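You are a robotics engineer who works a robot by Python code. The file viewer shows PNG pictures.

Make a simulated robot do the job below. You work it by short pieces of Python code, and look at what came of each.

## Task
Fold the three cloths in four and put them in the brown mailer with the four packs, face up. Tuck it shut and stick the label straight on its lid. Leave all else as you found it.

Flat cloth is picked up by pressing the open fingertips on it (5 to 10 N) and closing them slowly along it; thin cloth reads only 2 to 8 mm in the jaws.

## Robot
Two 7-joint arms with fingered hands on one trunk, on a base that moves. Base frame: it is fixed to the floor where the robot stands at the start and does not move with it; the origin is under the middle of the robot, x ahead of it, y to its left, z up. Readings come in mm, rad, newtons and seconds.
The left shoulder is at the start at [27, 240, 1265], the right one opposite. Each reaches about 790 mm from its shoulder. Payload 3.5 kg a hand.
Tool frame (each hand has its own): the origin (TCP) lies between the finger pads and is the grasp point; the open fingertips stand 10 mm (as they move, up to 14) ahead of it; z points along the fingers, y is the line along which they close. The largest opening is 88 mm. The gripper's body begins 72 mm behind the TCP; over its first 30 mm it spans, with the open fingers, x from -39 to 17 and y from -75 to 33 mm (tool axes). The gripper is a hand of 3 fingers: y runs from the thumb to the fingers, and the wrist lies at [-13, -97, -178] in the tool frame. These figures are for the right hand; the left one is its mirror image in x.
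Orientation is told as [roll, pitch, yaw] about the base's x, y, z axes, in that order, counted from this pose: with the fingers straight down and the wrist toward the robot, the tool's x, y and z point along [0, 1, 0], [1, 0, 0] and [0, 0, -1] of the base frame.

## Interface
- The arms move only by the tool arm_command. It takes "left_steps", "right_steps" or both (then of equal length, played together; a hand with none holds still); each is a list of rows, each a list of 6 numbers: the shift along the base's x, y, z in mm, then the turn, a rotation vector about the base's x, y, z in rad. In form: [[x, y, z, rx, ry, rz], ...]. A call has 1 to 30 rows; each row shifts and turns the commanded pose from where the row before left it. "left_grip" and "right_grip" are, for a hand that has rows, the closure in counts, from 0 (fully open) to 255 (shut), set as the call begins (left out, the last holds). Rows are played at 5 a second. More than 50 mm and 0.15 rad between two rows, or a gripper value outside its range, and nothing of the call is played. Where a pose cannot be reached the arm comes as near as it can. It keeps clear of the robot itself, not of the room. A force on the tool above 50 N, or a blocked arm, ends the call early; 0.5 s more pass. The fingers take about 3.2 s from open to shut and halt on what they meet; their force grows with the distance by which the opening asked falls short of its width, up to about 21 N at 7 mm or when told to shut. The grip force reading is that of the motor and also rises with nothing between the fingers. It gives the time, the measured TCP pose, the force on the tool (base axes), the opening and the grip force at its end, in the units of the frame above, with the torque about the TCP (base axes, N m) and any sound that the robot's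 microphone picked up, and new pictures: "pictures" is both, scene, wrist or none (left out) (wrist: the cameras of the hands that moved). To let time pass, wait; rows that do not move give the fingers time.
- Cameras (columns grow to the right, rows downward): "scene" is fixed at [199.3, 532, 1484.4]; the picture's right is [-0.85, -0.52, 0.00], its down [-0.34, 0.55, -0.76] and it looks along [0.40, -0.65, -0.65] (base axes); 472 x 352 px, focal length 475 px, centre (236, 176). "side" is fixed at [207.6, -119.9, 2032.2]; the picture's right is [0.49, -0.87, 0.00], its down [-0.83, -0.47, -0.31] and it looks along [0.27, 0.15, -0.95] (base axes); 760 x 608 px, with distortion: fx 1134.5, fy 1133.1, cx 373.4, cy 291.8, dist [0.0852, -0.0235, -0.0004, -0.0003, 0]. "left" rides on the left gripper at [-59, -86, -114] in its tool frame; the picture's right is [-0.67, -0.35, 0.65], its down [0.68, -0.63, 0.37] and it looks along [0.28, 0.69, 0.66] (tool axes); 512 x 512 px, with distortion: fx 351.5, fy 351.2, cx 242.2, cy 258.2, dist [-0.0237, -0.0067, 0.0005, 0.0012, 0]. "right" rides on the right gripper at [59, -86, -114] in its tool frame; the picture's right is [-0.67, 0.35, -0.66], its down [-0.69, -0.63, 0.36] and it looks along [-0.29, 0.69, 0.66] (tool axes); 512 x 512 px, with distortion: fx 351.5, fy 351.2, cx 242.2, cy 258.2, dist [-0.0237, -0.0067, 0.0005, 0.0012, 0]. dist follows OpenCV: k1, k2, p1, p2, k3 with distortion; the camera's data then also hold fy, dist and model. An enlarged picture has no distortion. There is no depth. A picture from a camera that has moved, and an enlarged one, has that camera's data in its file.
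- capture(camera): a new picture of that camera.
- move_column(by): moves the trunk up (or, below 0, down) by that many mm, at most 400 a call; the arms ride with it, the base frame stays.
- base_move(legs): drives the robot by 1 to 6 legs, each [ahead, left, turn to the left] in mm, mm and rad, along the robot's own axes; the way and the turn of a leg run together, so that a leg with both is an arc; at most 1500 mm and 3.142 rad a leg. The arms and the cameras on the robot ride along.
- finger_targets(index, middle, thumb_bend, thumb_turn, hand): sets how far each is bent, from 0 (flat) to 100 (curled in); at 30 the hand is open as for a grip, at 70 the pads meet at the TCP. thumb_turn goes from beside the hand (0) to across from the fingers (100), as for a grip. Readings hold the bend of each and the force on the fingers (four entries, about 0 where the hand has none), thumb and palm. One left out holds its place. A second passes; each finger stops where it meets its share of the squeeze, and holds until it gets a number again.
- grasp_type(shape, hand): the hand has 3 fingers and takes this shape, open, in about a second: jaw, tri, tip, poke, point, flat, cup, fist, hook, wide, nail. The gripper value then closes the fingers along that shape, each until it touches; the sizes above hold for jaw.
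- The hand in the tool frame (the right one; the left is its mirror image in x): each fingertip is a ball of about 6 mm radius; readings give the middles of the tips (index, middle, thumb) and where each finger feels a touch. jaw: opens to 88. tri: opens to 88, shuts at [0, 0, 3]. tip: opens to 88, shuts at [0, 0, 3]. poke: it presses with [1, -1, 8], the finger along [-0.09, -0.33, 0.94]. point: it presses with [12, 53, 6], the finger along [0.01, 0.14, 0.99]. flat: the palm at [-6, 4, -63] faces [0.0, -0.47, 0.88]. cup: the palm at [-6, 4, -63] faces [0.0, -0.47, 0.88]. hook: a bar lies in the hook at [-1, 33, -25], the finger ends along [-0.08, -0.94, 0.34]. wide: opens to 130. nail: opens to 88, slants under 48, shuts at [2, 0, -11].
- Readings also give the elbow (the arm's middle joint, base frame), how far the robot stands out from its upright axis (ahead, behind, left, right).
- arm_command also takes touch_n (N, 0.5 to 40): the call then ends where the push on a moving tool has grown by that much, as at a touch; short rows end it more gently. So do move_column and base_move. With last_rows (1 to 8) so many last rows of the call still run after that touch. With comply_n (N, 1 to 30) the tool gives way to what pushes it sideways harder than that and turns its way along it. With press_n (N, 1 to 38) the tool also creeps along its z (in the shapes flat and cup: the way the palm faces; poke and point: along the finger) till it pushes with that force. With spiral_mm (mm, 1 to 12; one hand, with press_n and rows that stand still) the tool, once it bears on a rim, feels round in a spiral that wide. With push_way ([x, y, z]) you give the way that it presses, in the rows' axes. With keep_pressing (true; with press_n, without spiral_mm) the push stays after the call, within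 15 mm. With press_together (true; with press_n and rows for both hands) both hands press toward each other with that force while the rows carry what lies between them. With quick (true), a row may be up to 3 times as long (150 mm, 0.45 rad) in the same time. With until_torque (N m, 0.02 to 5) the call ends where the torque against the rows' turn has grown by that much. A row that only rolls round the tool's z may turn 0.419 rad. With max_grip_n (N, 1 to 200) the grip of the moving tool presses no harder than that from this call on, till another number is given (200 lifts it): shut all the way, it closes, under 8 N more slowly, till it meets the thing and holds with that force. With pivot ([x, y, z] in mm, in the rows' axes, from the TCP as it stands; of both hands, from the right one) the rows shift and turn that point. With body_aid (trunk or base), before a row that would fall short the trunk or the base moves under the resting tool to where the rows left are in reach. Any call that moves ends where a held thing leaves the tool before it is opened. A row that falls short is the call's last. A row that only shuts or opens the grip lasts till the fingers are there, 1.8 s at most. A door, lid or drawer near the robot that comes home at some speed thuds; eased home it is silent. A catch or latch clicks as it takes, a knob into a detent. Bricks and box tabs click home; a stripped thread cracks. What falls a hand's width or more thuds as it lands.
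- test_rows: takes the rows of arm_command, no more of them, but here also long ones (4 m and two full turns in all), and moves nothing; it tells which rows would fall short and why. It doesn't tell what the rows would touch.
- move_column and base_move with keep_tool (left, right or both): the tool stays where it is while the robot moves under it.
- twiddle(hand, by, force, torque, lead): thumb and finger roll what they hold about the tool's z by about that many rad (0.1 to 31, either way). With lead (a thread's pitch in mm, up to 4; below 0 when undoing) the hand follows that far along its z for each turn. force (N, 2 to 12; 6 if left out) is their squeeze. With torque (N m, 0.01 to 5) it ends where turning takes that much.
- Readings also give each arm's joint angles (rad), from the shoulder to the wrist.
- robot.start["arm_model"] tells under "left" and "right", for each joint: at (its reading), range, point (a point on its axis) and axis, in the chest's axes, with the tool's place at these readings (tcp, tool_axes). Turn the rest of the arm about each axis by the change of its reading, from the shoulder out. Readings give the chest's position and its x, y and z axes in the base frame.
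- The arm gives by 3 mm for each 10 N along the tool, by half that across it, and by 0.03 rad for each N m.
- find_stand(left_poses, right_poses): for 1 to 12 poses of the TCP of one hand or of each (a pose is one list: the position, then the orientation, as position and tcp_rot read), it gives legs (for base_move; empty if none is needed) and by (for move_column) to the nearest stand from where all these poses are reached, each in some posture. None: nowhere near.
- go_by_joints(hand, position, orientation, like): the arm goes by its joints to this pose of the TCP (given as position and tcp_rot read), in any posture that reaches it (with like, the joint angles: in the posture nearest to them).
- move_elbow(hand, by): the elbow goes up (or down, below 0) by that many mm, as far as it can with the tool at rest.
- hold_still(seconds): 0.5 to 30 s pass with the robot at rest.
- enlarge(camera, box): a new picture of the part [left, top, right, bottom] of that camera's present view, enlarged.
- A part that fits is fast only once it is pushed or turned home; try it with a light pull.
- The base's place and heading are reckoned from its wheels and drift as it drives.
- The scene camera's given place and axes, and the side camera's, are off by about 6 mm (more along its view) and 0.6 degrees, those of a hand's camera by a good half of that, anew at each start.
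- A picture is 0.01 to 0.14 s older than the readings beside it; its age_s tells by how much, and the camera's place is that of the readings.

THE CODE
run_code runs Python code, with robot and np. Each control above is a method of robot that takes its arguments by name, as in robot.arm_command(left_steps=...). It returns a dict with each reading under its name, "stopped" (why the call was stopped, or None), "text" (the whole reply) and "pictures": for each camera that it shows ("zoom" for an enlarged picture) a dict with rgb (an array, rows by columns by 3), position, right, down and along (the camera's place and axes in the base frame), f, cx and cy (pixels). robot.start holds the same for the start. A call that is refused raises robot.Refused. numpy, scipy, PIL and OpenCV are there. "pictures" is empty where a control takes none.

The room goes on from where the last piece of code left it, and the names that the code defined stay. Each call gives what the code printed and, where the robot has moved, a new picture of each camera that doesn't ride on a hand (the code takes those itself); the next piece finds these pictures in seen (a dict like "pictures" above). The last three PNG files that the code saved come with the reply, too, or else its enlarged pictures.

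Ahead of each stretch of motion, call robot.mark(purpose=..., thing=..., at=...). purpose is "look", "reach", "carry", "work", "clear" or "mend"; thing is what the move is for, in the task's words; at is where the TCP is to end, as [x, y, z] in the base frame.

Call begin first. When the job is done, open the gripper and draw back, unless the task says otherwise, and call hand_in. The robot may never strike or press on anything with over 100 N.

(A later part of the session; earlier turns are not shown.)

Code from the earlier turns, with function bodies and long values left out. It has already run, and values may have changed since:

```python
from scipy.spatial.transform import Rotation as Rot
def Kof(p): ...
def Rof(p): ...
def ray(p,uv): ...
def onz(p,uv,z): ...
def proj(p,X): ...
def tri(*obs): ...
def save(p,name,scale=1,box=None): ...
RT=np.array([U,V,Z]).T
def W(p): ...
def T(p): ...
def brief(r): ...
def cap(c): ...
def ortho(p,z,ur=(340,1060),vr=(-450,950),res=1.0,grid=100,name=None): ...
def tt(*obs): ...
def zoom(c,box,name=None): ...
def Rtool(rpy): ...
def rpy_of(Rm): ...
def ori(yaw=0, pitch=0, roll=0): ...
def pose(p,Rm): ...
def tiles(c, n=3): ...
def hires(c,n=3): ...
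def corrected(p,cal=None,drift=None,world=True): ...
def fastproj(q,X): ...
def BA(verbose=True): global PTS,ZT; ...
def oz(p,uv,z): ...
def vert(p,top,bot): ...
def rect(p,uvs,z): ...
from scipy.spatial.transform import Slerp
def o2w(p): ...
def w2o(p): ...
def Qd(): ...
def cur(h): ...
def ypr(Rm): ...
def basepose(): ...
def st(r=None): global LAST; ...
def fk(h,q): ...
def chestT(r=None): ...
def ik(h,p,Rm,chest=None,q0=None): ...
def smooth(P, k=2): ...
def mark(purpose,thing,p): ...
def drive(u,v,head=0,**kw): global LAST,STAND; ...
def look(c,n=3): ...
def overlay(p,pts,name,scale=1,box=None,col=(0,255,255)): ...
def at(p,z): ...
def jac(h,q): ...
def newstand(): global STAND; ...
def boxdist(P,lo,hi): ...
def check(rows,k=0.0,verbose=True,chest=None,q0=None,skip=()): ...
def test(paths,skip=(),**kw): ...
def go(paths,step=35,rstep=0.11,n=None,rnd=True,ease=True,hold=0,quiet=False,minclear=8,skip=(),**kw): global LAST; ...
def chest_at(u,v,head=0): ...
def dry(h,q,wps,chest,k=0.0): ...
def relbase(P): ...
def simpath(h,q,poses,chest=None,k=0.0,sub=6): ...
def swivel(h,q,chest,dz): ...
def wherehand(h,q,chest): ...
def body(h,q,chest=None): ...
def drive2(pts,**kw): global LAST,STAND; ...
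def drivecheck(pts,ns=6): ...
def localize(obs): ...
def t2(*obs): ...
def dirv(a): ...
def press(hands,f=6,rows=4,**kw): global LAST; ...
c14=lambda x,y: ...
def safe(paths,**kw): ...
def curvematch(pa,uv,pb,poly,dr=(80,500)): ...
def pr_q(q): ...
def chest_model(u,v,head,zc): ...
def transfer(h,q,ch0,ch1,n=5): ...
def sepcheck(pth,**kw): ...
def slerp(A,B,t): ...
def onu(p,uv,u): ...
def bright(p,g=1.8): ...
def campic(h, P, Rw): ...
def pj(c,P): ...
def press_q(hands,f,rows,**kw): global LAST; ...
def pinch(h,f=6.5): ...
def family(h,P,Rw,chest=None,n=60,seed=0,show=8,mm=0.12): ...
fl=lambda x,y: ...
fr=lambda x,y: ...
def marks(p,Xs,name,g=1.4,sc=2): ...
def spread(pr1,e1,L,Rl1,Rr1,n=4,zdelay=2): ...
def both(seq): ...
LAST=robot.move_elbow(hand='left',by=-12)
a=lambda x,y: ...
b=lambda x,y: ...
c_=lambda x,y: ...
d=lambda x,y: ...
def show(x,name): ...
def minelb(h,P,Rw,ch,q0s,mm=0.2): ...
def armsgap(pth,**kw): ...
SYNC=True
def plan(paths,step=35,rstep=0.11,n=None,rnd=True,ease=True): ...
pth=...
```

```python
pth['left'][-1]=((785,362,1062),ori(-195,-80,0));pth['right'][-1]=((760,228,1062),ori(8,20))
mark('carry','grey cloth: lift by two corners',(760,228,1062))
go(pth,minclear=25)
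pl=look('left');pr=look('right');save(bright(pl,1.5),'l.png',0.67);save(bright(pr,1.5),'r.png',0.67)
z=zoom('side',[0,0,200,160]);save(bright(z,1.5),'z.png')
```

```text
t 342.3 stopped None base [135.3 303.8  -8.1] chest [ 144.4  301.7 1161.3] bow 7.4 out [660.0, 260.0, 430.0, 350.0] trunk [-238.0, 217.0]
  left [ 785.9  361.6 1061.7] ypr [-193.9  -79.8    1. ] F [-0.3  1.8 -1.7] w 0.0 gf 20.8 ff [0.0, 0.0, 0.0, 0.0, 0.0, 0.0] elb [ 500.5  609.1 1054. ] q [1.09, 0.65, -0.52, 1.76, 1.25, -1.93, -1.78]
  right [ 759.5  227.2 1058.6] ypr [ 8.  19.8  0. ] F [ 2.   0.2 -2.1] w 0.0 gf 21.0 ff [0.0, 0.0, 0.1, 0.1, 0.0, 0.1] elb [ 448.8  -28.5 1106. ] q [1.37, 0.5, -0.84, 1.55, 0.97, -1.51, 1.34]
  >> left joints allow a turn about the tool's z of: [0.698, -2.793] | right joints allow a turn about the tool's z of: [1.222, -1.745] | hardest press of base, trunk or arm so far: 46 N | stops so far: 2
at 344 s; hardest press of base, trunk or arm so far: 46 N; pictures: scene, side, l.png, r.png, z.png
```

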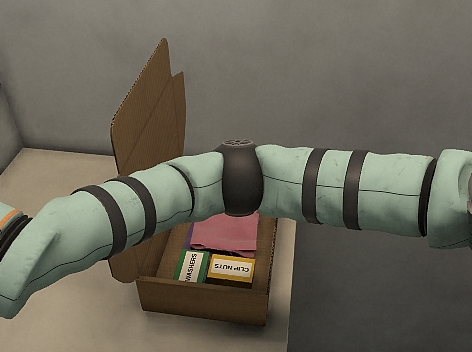

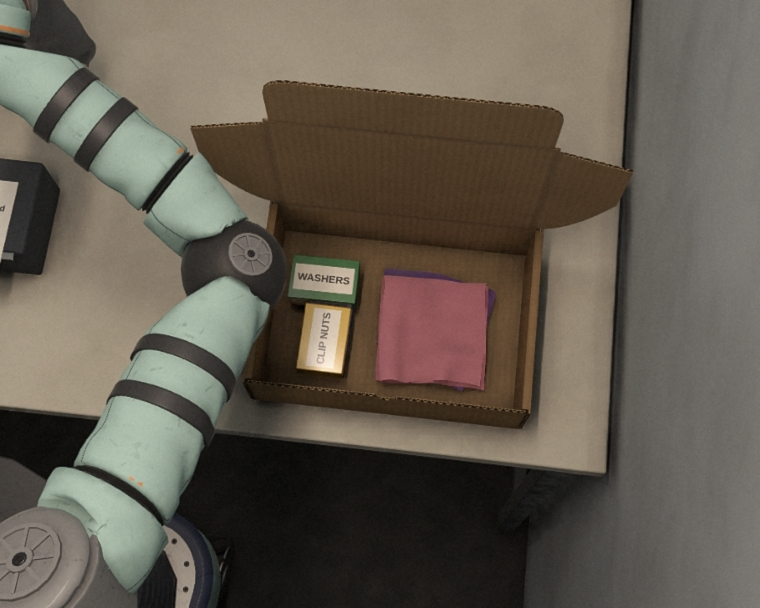

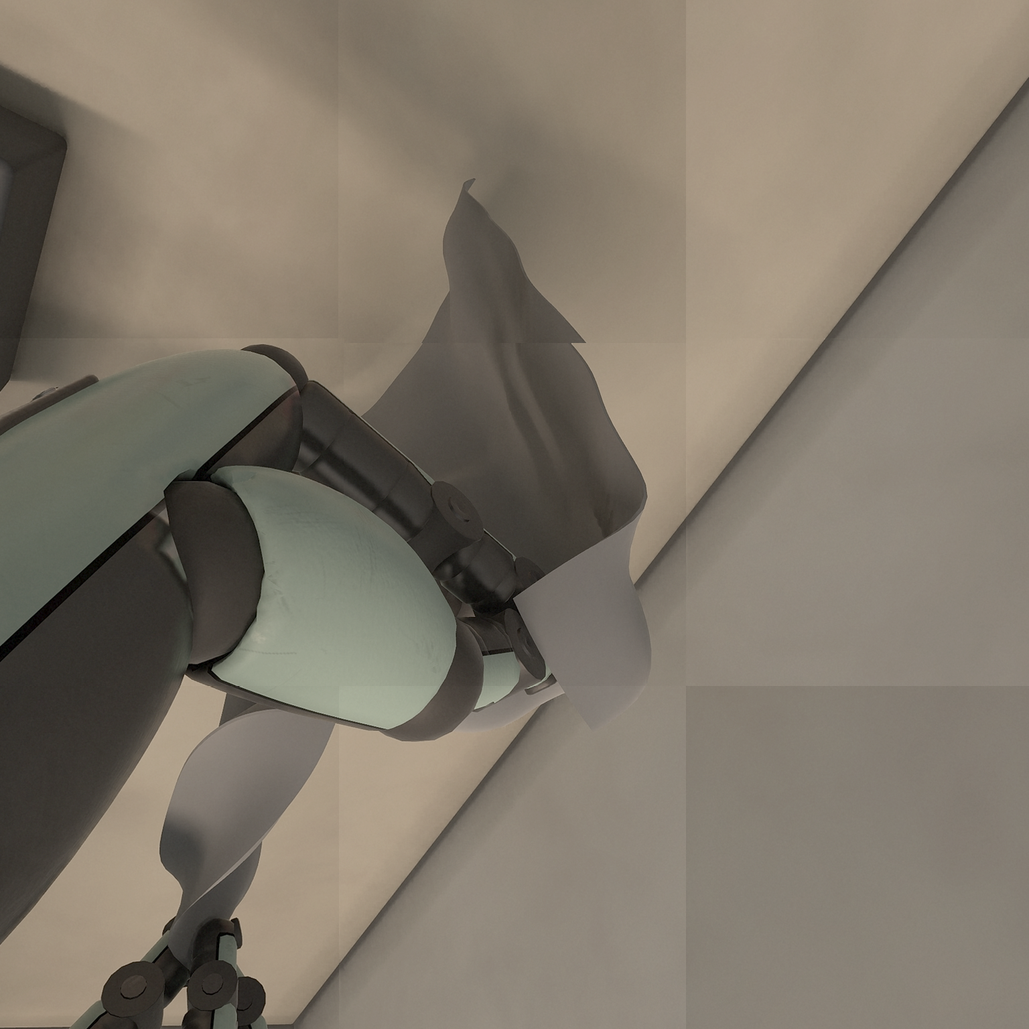

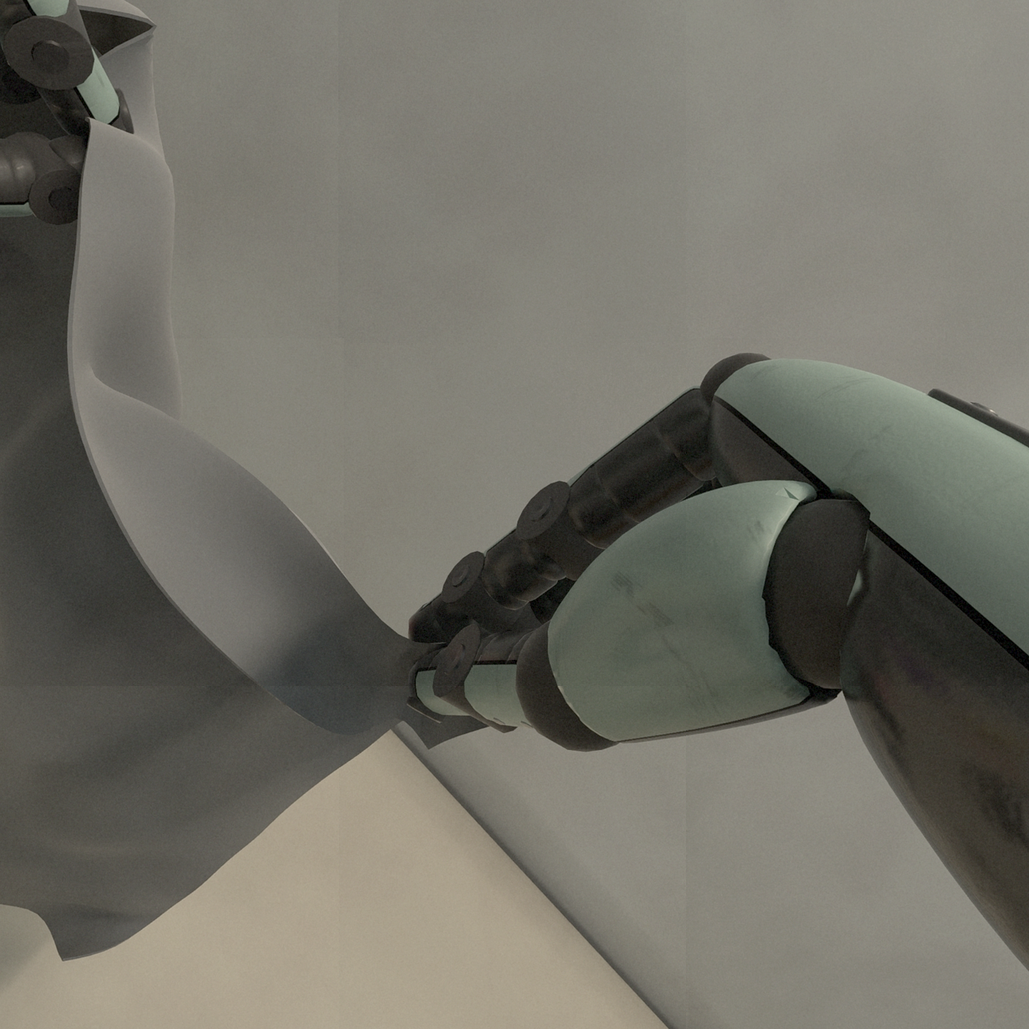

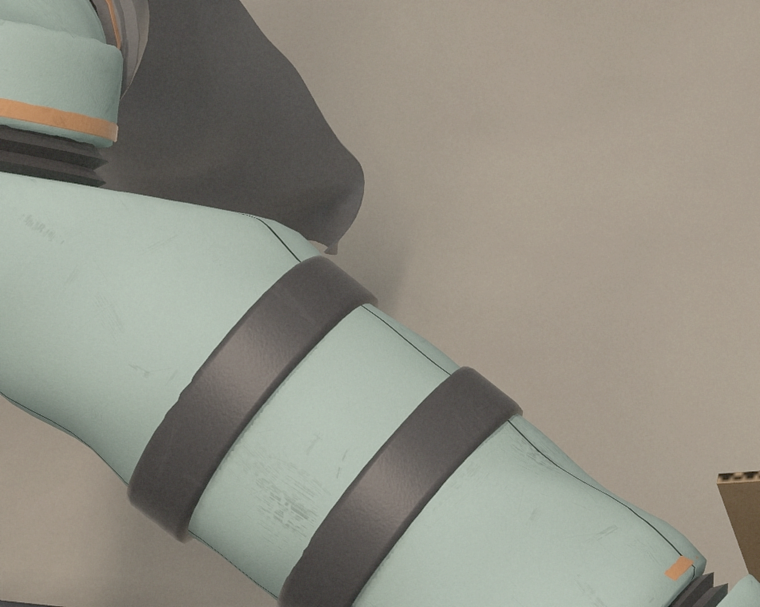

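```python
mark('carry','grey cloth: to the free table area',(650,450,1060))
LAST=robot.move_elbow(hand='left',by=-100);st()
drivecheck([(45,285,14)])
chF=chest_at(45,285,14)
for h in ['left','right']: wherehand(h,LAST[h+'_joint angles'],chF)
pl=look('left');pr=look('right');save(bright(pl,1.5),'l.png',0.67);save(bright(pr,1.5),'r.png',0.67)
```

```text
t 345.4 stopped None base [135.4 303.7  -8.1] chest [ 144.3  300.7 1160.8] bow 7.4 out [660.0, 260.0, 300.0, 360.0] trunk [-238.0, 217.0]
  left [ 785.6  361.  1061.5] ypr [-194.8  -80.     0.3] F [ 0.8  1.6 -1. ] w 0.0 gf 21.1 ff [0.1, 0.1, 0.1, 0.1, 0.0, 0.1] elb [461.1 482.4 973. ] q [0.95, 0.1, 0.0, 1.76, 0.88, -2.24, -2.17]
  right [ 759.3  226.5 1058.5] ypr [ 8.  19.8  0.1] F [ 0.9 -0.  -1.6] w 0.0 gf 21.1 ff [0.0, 0.0, 0.0, 0.0, 0.0, 0.0] elb [ 449.7  -28.9 1106. ] q [1.37, 0.5, -0.84, 1.55, 0.97, -1.51, 1.34]
  >> left hand out of reach, approached as far as the arm can: row 1 | hardest press of base, trunk or arm so far: 46 N | stops so far: 2
drive {}
    left tcp [ 624.2  581.1 1063.9] ypr [-173.   -80.1    0.1] elbow [281.5 572.7 973. ]
    right tcp [ 650.   447.9 1061.1] ypr [30.1 19.9  0.2] elbow [ 463.3   94.7 1105.1]
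at 346 s; hardest press of base, trunk or arm so far: 46 N; pictures: scene, side, l.png, r.png
```

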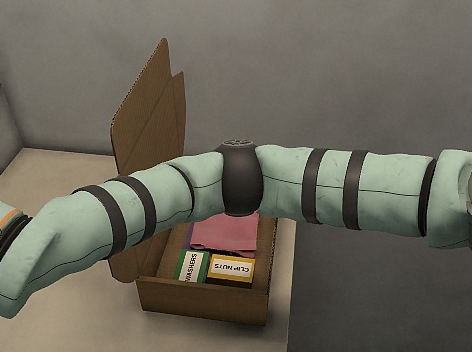

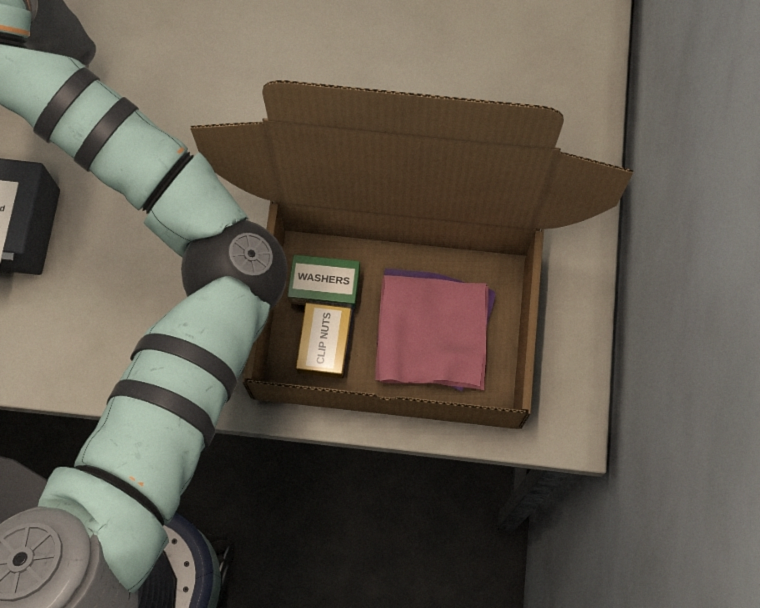

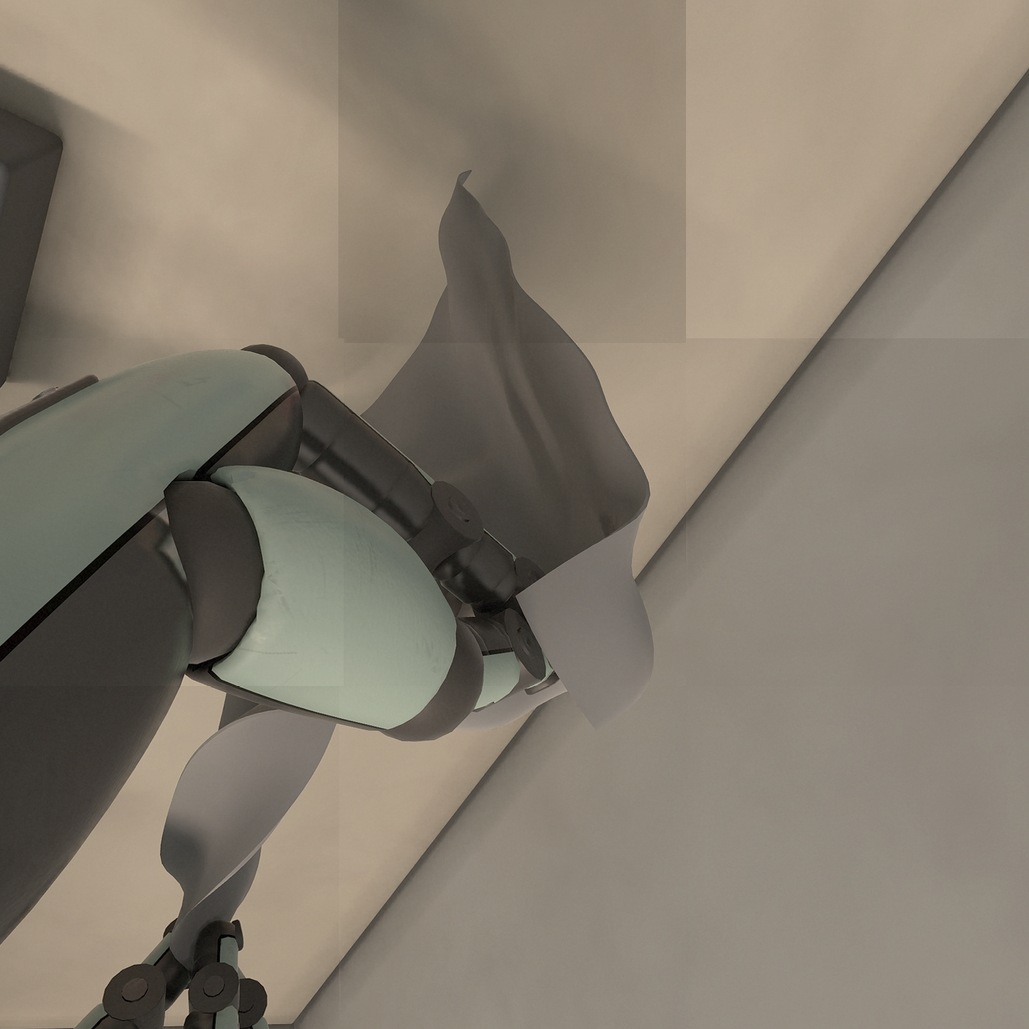

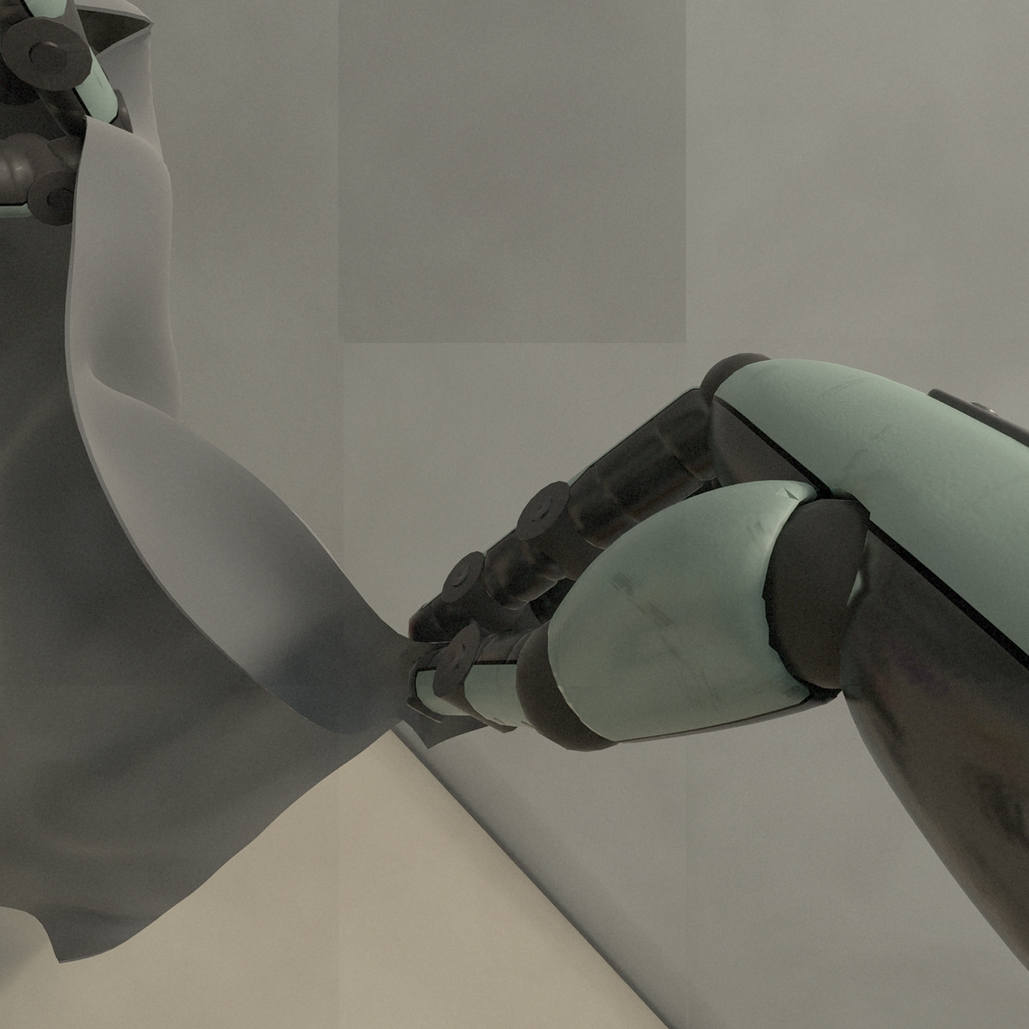

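```python
k=1/0.67
polyR=np.array([(87,118),(76,180),(70,250),(66,320),(70,390),(95,470),(130,540),(160,588),(205,637),(250,680),(290,712),(320,728),(350,735),(380,732),(410,712)])*k
for uv in [(182,895),(172,872),(161,850),(163,825),(172,795),(190,755),(215,728),(250,713)]:
    try: print(uv,curvematch(pl,np.array(uv)*k,pr,polyR))
    except Exception as e: print(e)
print(cur('left')[0],cur('right')[0])
```

```text
(182, 895) (array([ 748.4,  225.8, 1037.4]), 1.3)
(172, 872) (array([ 743.4,  233.2, 1035.2]), 1.1)
(161, 850) (array([ 737.5,  245.6, 1036.7]), 0.1)
(163, 825) (array([ 726.2,  311. , 1074.1]), 0.9)
(172, 795) (array([ 727.9,  305.3, 1063.3]), 0.4)
(190, 755) (array([ 732.1,  295.8, 1045.3]), 32.0)
(215, 728) (array([ 736.5,  298.3, 1038.7]), 50.4)
(250, 713) (array([ 744.3,  299.5, 1033.4]), 32.0)
[ 785.6  361.  1061.5] [ 759.3  226.5 1058.5]
at 346 s; hardest press of base, trunk or arm so far: 46 N; pictures: none, as the robot has not moved
```

```python
drive2([(45,285,14)])
pth={'left':[((560,580,1062),ori(-180,-85,0))],'right':[((560,430,1066),ori(8,12))]}
test(pth);sepcheck(pth);armsgap(pth)
pl=look('left',1);pr=look('right',1);save(bright(pl,1.5),'l.png',2);save(bright(pr,1.5),'r.png',2)
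```

```text
t 347.7 stopped None base [ 42.3 283.3  13.6] chest [  52.6  287.2 1160.8] bow 7.4 out [660.0, 250.0, 300.0, 350.0] trunk [-237.0, 217.0]
  left [ 625.2  581.8 1061.9] ypr [-172.9  -80.     0.3] F [-1.   1.5 -0.6] w 0.0 gf 20.6 ff [0.0, 0.0, 0.0, 0.1, 0.0, 0.1] elb [279.4 573.8 973. ] q [0.95, 0.1, 0.0, 1.76, 0.88, -2.24, -2.17]
  right [ 651.1  447.5 1059.2] ypr [29.9 19.9  0.1] F [ 0.9  0.5 -2. ] w 0.0 gf 20.8 ff [0.0, 0.1, 0.0, 0.1, 0.0, 0.0] elb [ 459.3   94.4 1106. ] q [1.37, 0.5, -0.84, 1.55, 0.97, -1.51, 1.34]
  >> hardest press of base, trunk or arm so far: 46 N | stops so far: 2
5 rows: every row is in reach
  chk left {} elbow end [238.3 575.5 931. ] err 0.1 limits {}
  chk right {} elbow end [ 452.8  139.1 1099.4] err 0.0 limits {}
  chk arms 29 ('fore', 'cam')
sep [138. 141. 144. 148. 150.]
gap [51, 43, 36, 31, 29]
at 348 s; hardest press of base, trunk or arm so far: 46 N; pictures: scene, side, l.png, r.png
```

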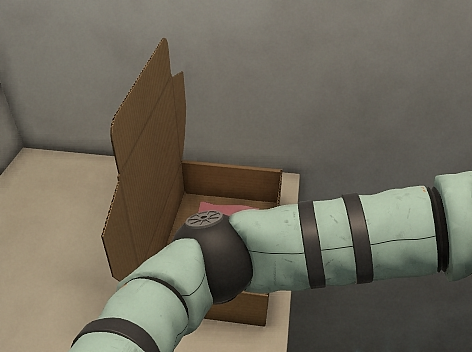

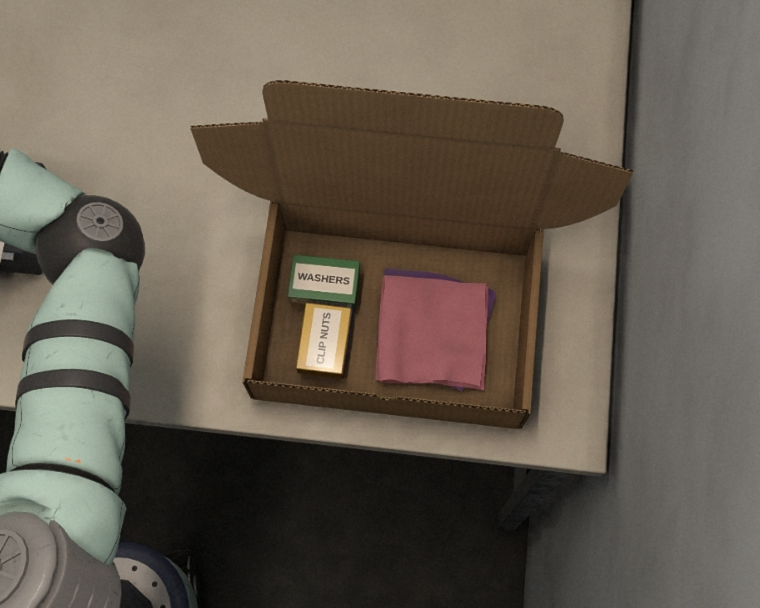

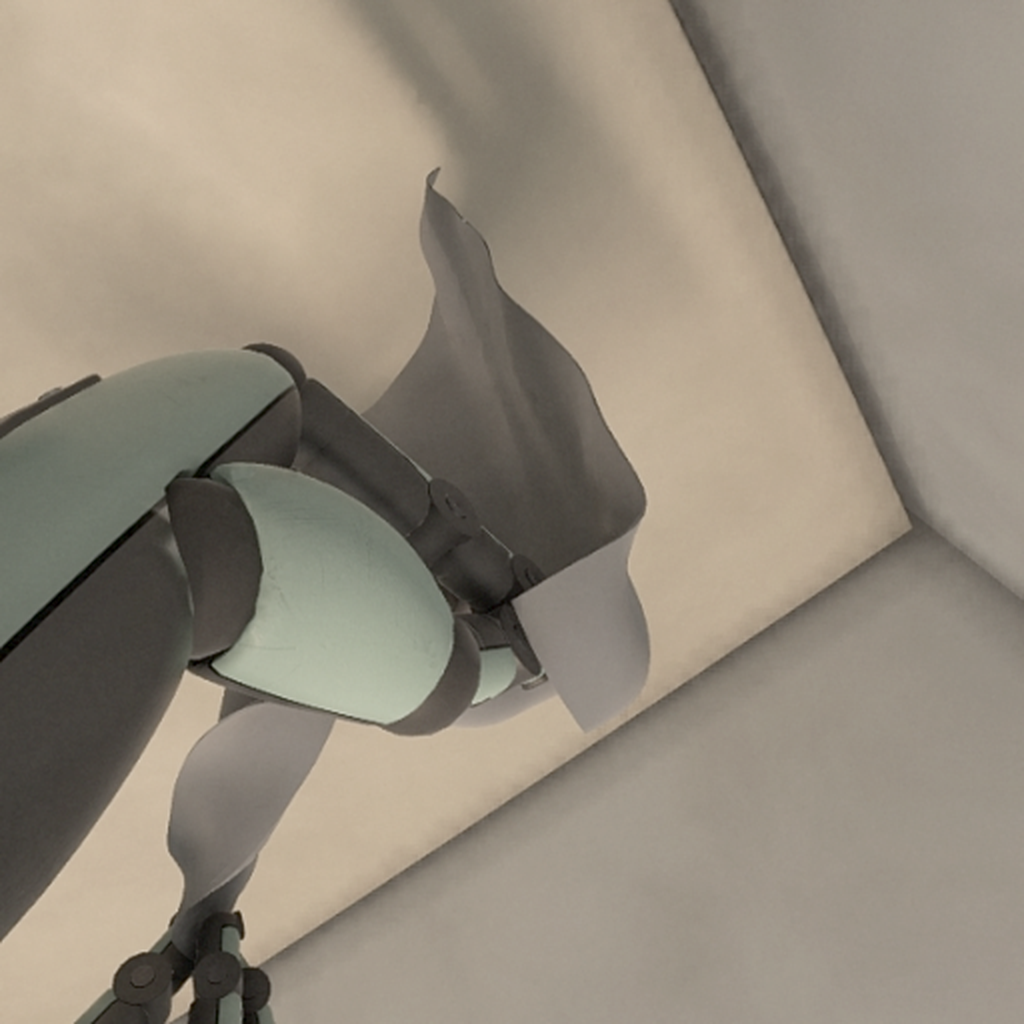

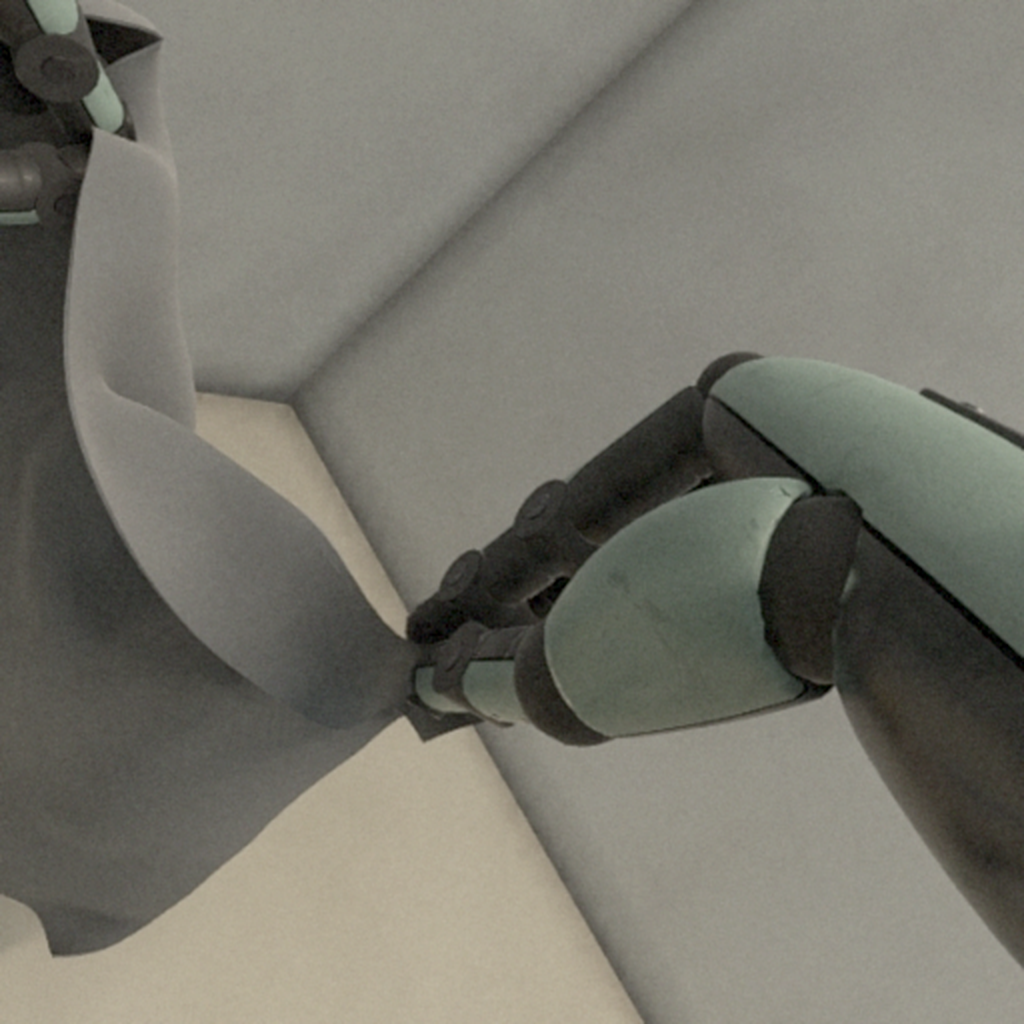

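```python
pth={'left':[((535,582,1060),ori(-186,-88,0))],'right':[((535,430,1066),ori(15,8))]}
test(pth);armsgap(pth)
mark('work','grey cloth: first fold',(535,430,1066))
go(pth,step=25,minclear=25,hold=3)
pl=look('left');pr=look('right');save(bright(pl,1.5),'l.png',.67);save(bright(pr,1.5),'r.png',.67)
```

```text
5 rows: every row is in reach
  chk left {} elbow end [214.5 587.2 915.5] err 0.3 limits {}
  chk right {} elbow end [ 458.8  125.9 1113.7] err 0.0 limits {}
  chk arms 55 ('fore', 'cam')
gap [55, 55, 57, 61, 64]
t 352.7 stopped None base [ 42.4 283.3  13.6] chest [  53.2  287.6 1160.6] bow 7.4 out [560.0, 250.0, 360.0, 320.0] trunk [-237.0, 217.0]
  left [ 535.2  582.4 1059.1] ypr [-189.3  -88.    -3.3] F [-1.   1.6  0. ] w 0.0 gf 20.6 ff [0.0, 0.1, 0.0, 0.0, 0.0, 0.0] elb [204.9 633.2 925. ] q [0.67, 0.29, -0.02, 2.2, 1.19, -2.2, -2.22]
  right [ 536.   430.6 1065.8] ypr [15.2  8.   0. ] F [ 1.1 -0.2 -1.2] w 0.0 gf 21.5 ff [0.1, 0.0, 0.1, 0.1, 0.0, 0.1] elb [ 459.   123.9 1119. ] q [1.44, 0.42, -0.86, 1.81, 1.5, -2.36, 2.14]
  >> left joints allow a turn about the tool's z of: [3.491, -2.094] | right joints allow a turn about the tool's z of: [1.047, -2.793] | hardest press of base, trunk or arm so far: 46 N | stops so far: 2
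at 355 s; hardest press of base, trunk or arm so far: 46 N; pictures: scene, side, l.png, r.png
```

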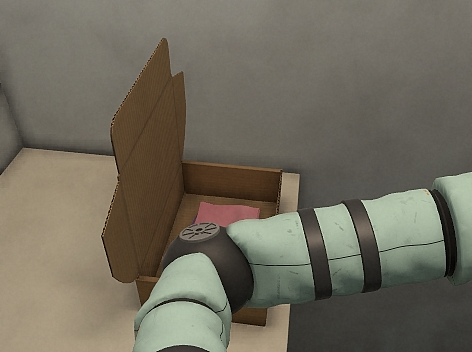

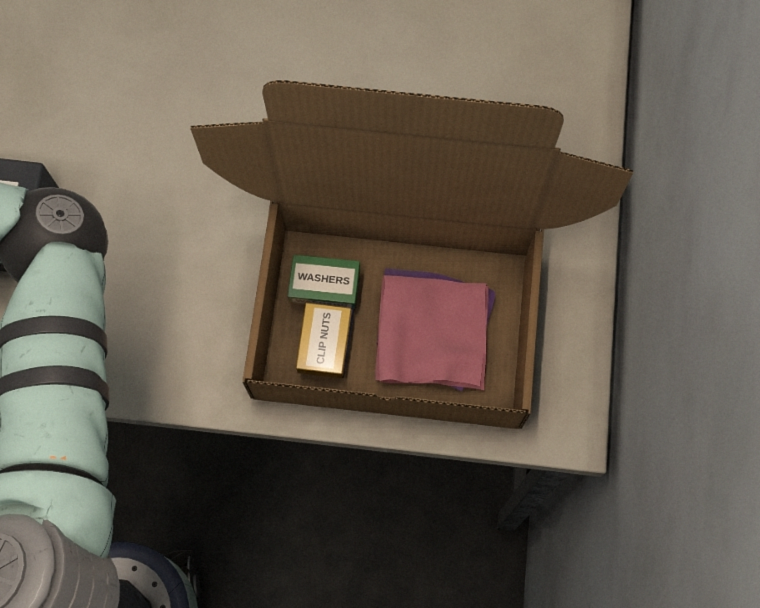

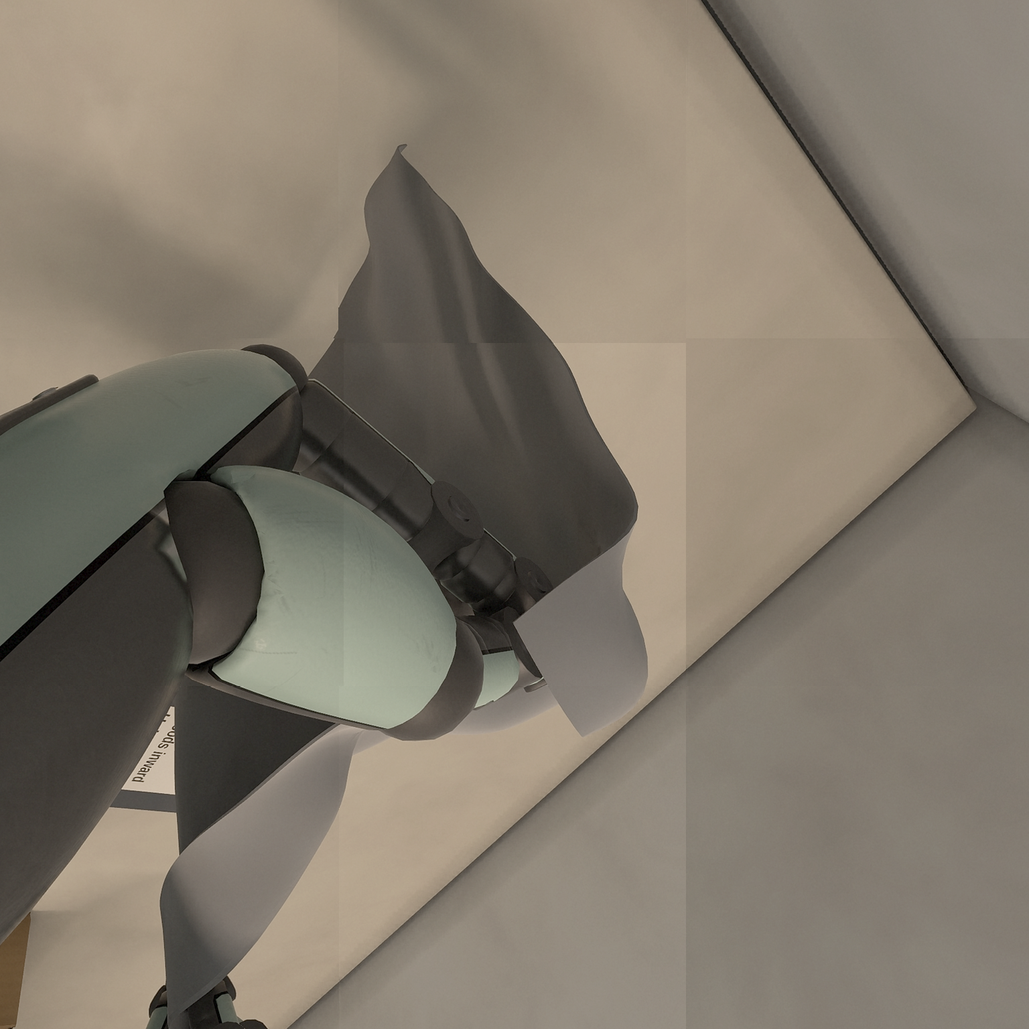

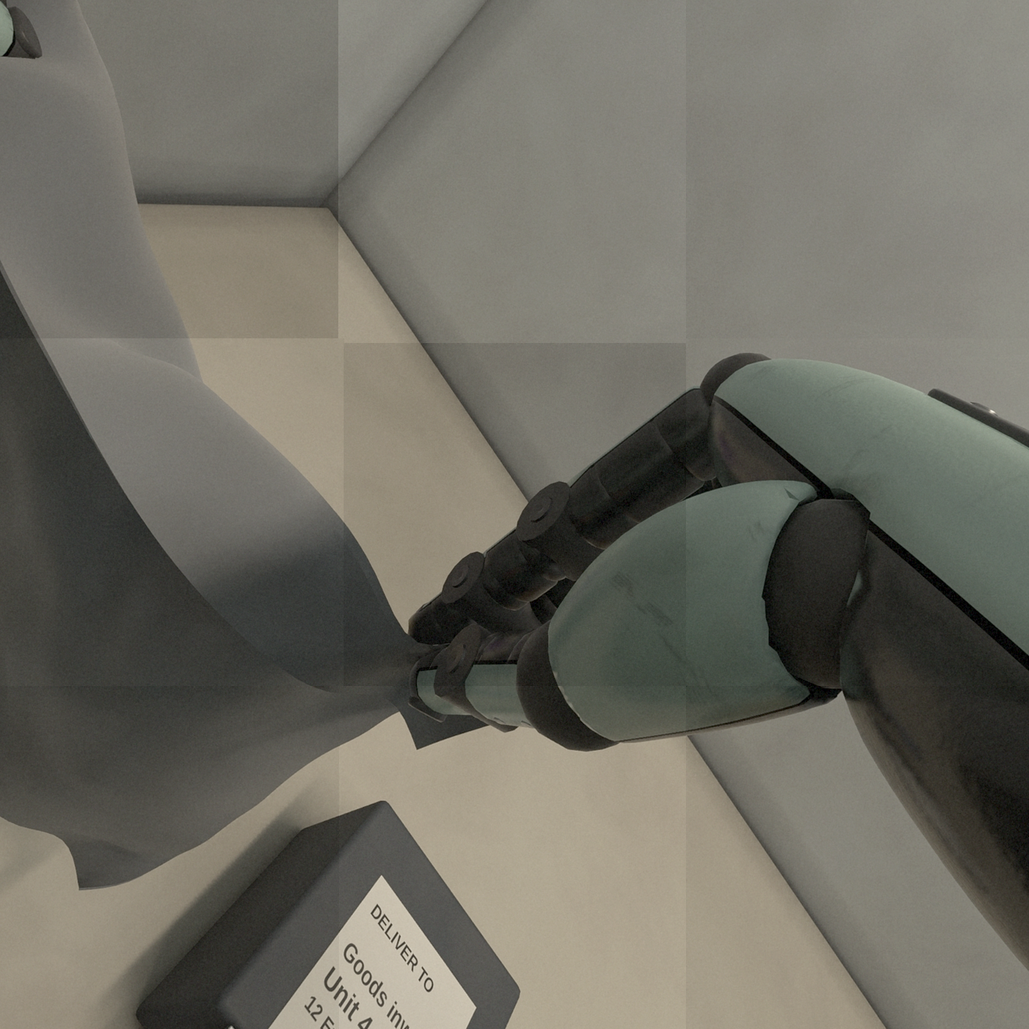

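```python
k=1/.67
for z_ in [810,830,850,870]:
    print(z_,np.round(oz(corrected(pl),np.array((405,145))*k,z_)),np.round(oz(corrected(pr),np.array((80,888))*k,z_)))
print([np.round(oz(corrected(pr),np.array(uv)*k,880)) for uv in [(381,876),(476,1008)]],PTS['lab_TL'],PTS['lab_TR'])
marks(pl,[cur('left')[0],cur('right')[0]],'m.png',sc=.6)
```

```text
810 [538. 636. 810.] [543. 411. 810.]
830 [531. 637. 830.] [537. 414. 830.]
850 [525. 638. 850.] [531. 416. 850.]
870 [518. 638. 870.] [524. 419. 870.]
[array([612., 333., 880.]), array([609., 257., 880.])] [426.9 551.5 879.5] [456.2 480.9 879.5]
at 355 s; hardest press of base, trunk or arm so far: 46 N; pictures: m.png
```

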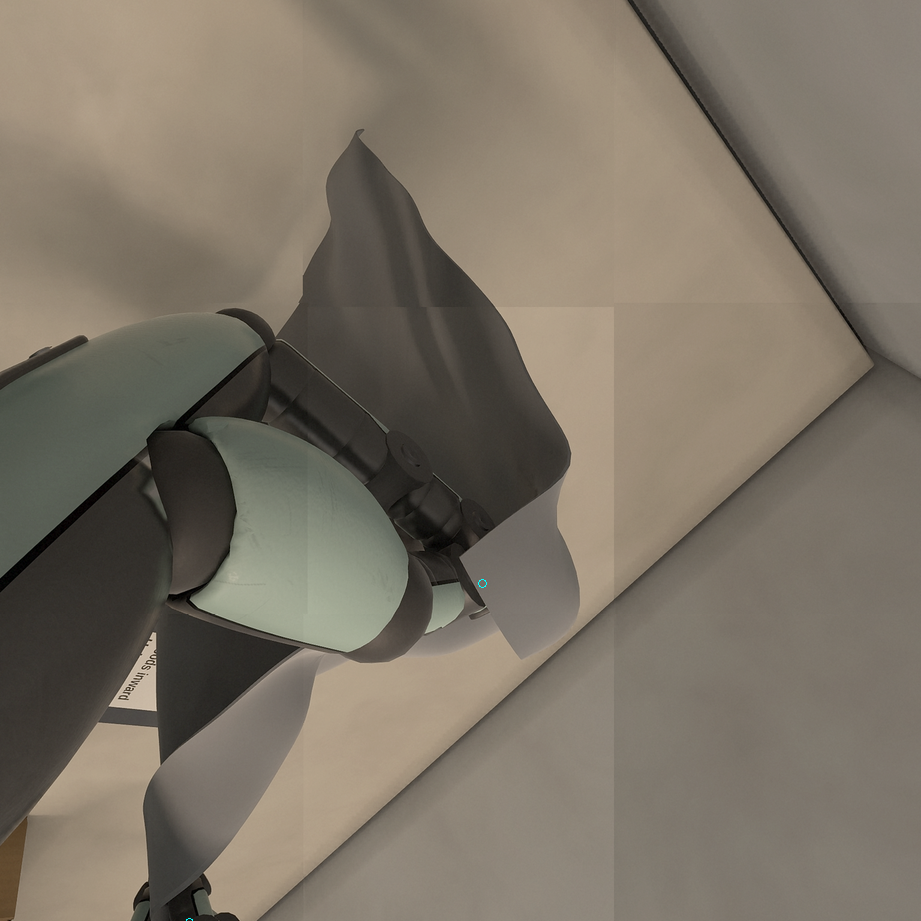

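```python
RL=ori(-184,-85,0);RR=ori(12,10)
S=[(538,1022,0,-5,585,428,RL,RR),(580,985,0,-4,586,427,RL,ori(10,14)),(650,958,0,-4,586,426,RL,ori(8,20)),(700,952,0,-4,586,426,RL,ori(8,25))]
pth=both(S);test(pth,step=20);armsgap(pth)
go(pth,step=20,minclear=20)
pl=look('left');pr=look('right');save(bright(pl,1.5),'l.png',.67);save(bright(pr,1.5),'r.png',.67)
a=ortho(corrected(bright(pl,1.5)),804,ur=(480,820),vr=(340,700),res=.6,grid=50);b=ortho(corrected(bright(pr,1.5)),804,ur=(480,820),vr=(340,700),res=.6,grid=50);save(np.hstack([a,b]),'o.png')
```

```text
13 rows: every row is in reach
  chk left {} elbow end [261.6 614.9 963.5] err 0.3 limits {}
  chk right {} elbow end [ 453.2  117.  1082.4] err 0.3 limits {}
  chk arms 49 ('fore', 'cam')
gap [60, 54, 52, 51, 50, 49, 50, 51]
t 358.3 stopped None base [ 42.3 283.3  13.6] chest [  53.7  287.5 1161. ] bow 7.4 out [720.0, 250.0, 330.0, 330.0] trunk [-237.0, 217.0]
  left [699.7 585.5 948.4] ypr [-183.4  -85.2    0.4] F [-0.4  1.3 -0.6] w 0.0 gf 21.3 ff [0.0, 0.0, 0.0, 0.0, 0.0, 0.1] elb [258.4 613.4 963. ] q [0.87, 0.24, -0.17, 1.36, 0.73, -1.39, -2.66]
  right [699.8 425.3 951.6] ypr [ 7.8 24.7 -0.2] F [ 0.3 -0.9 -0.9] w 0.0 gf 21.4 ff [0.0, 0.1, 0.0, 0.1, 0.0, 0.1] elb [ 451.   115.4 1083. ] q [1.35, 0.42, -1.13, 1.32, 0.65, -1.52, 1.84]
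  >> left joints allow a turn about the tool's z of: [0.873, -3.142] | right joints allow a turn about the tool's z of: [1.047, -1.047] | hardest press of base, trunk or arm so far: 46 N | stops so far: 2
at 358 s; hardest press of base, trunk or arm so far: 46 N; pictures: scene, side, l.png, r.png, o.png
```

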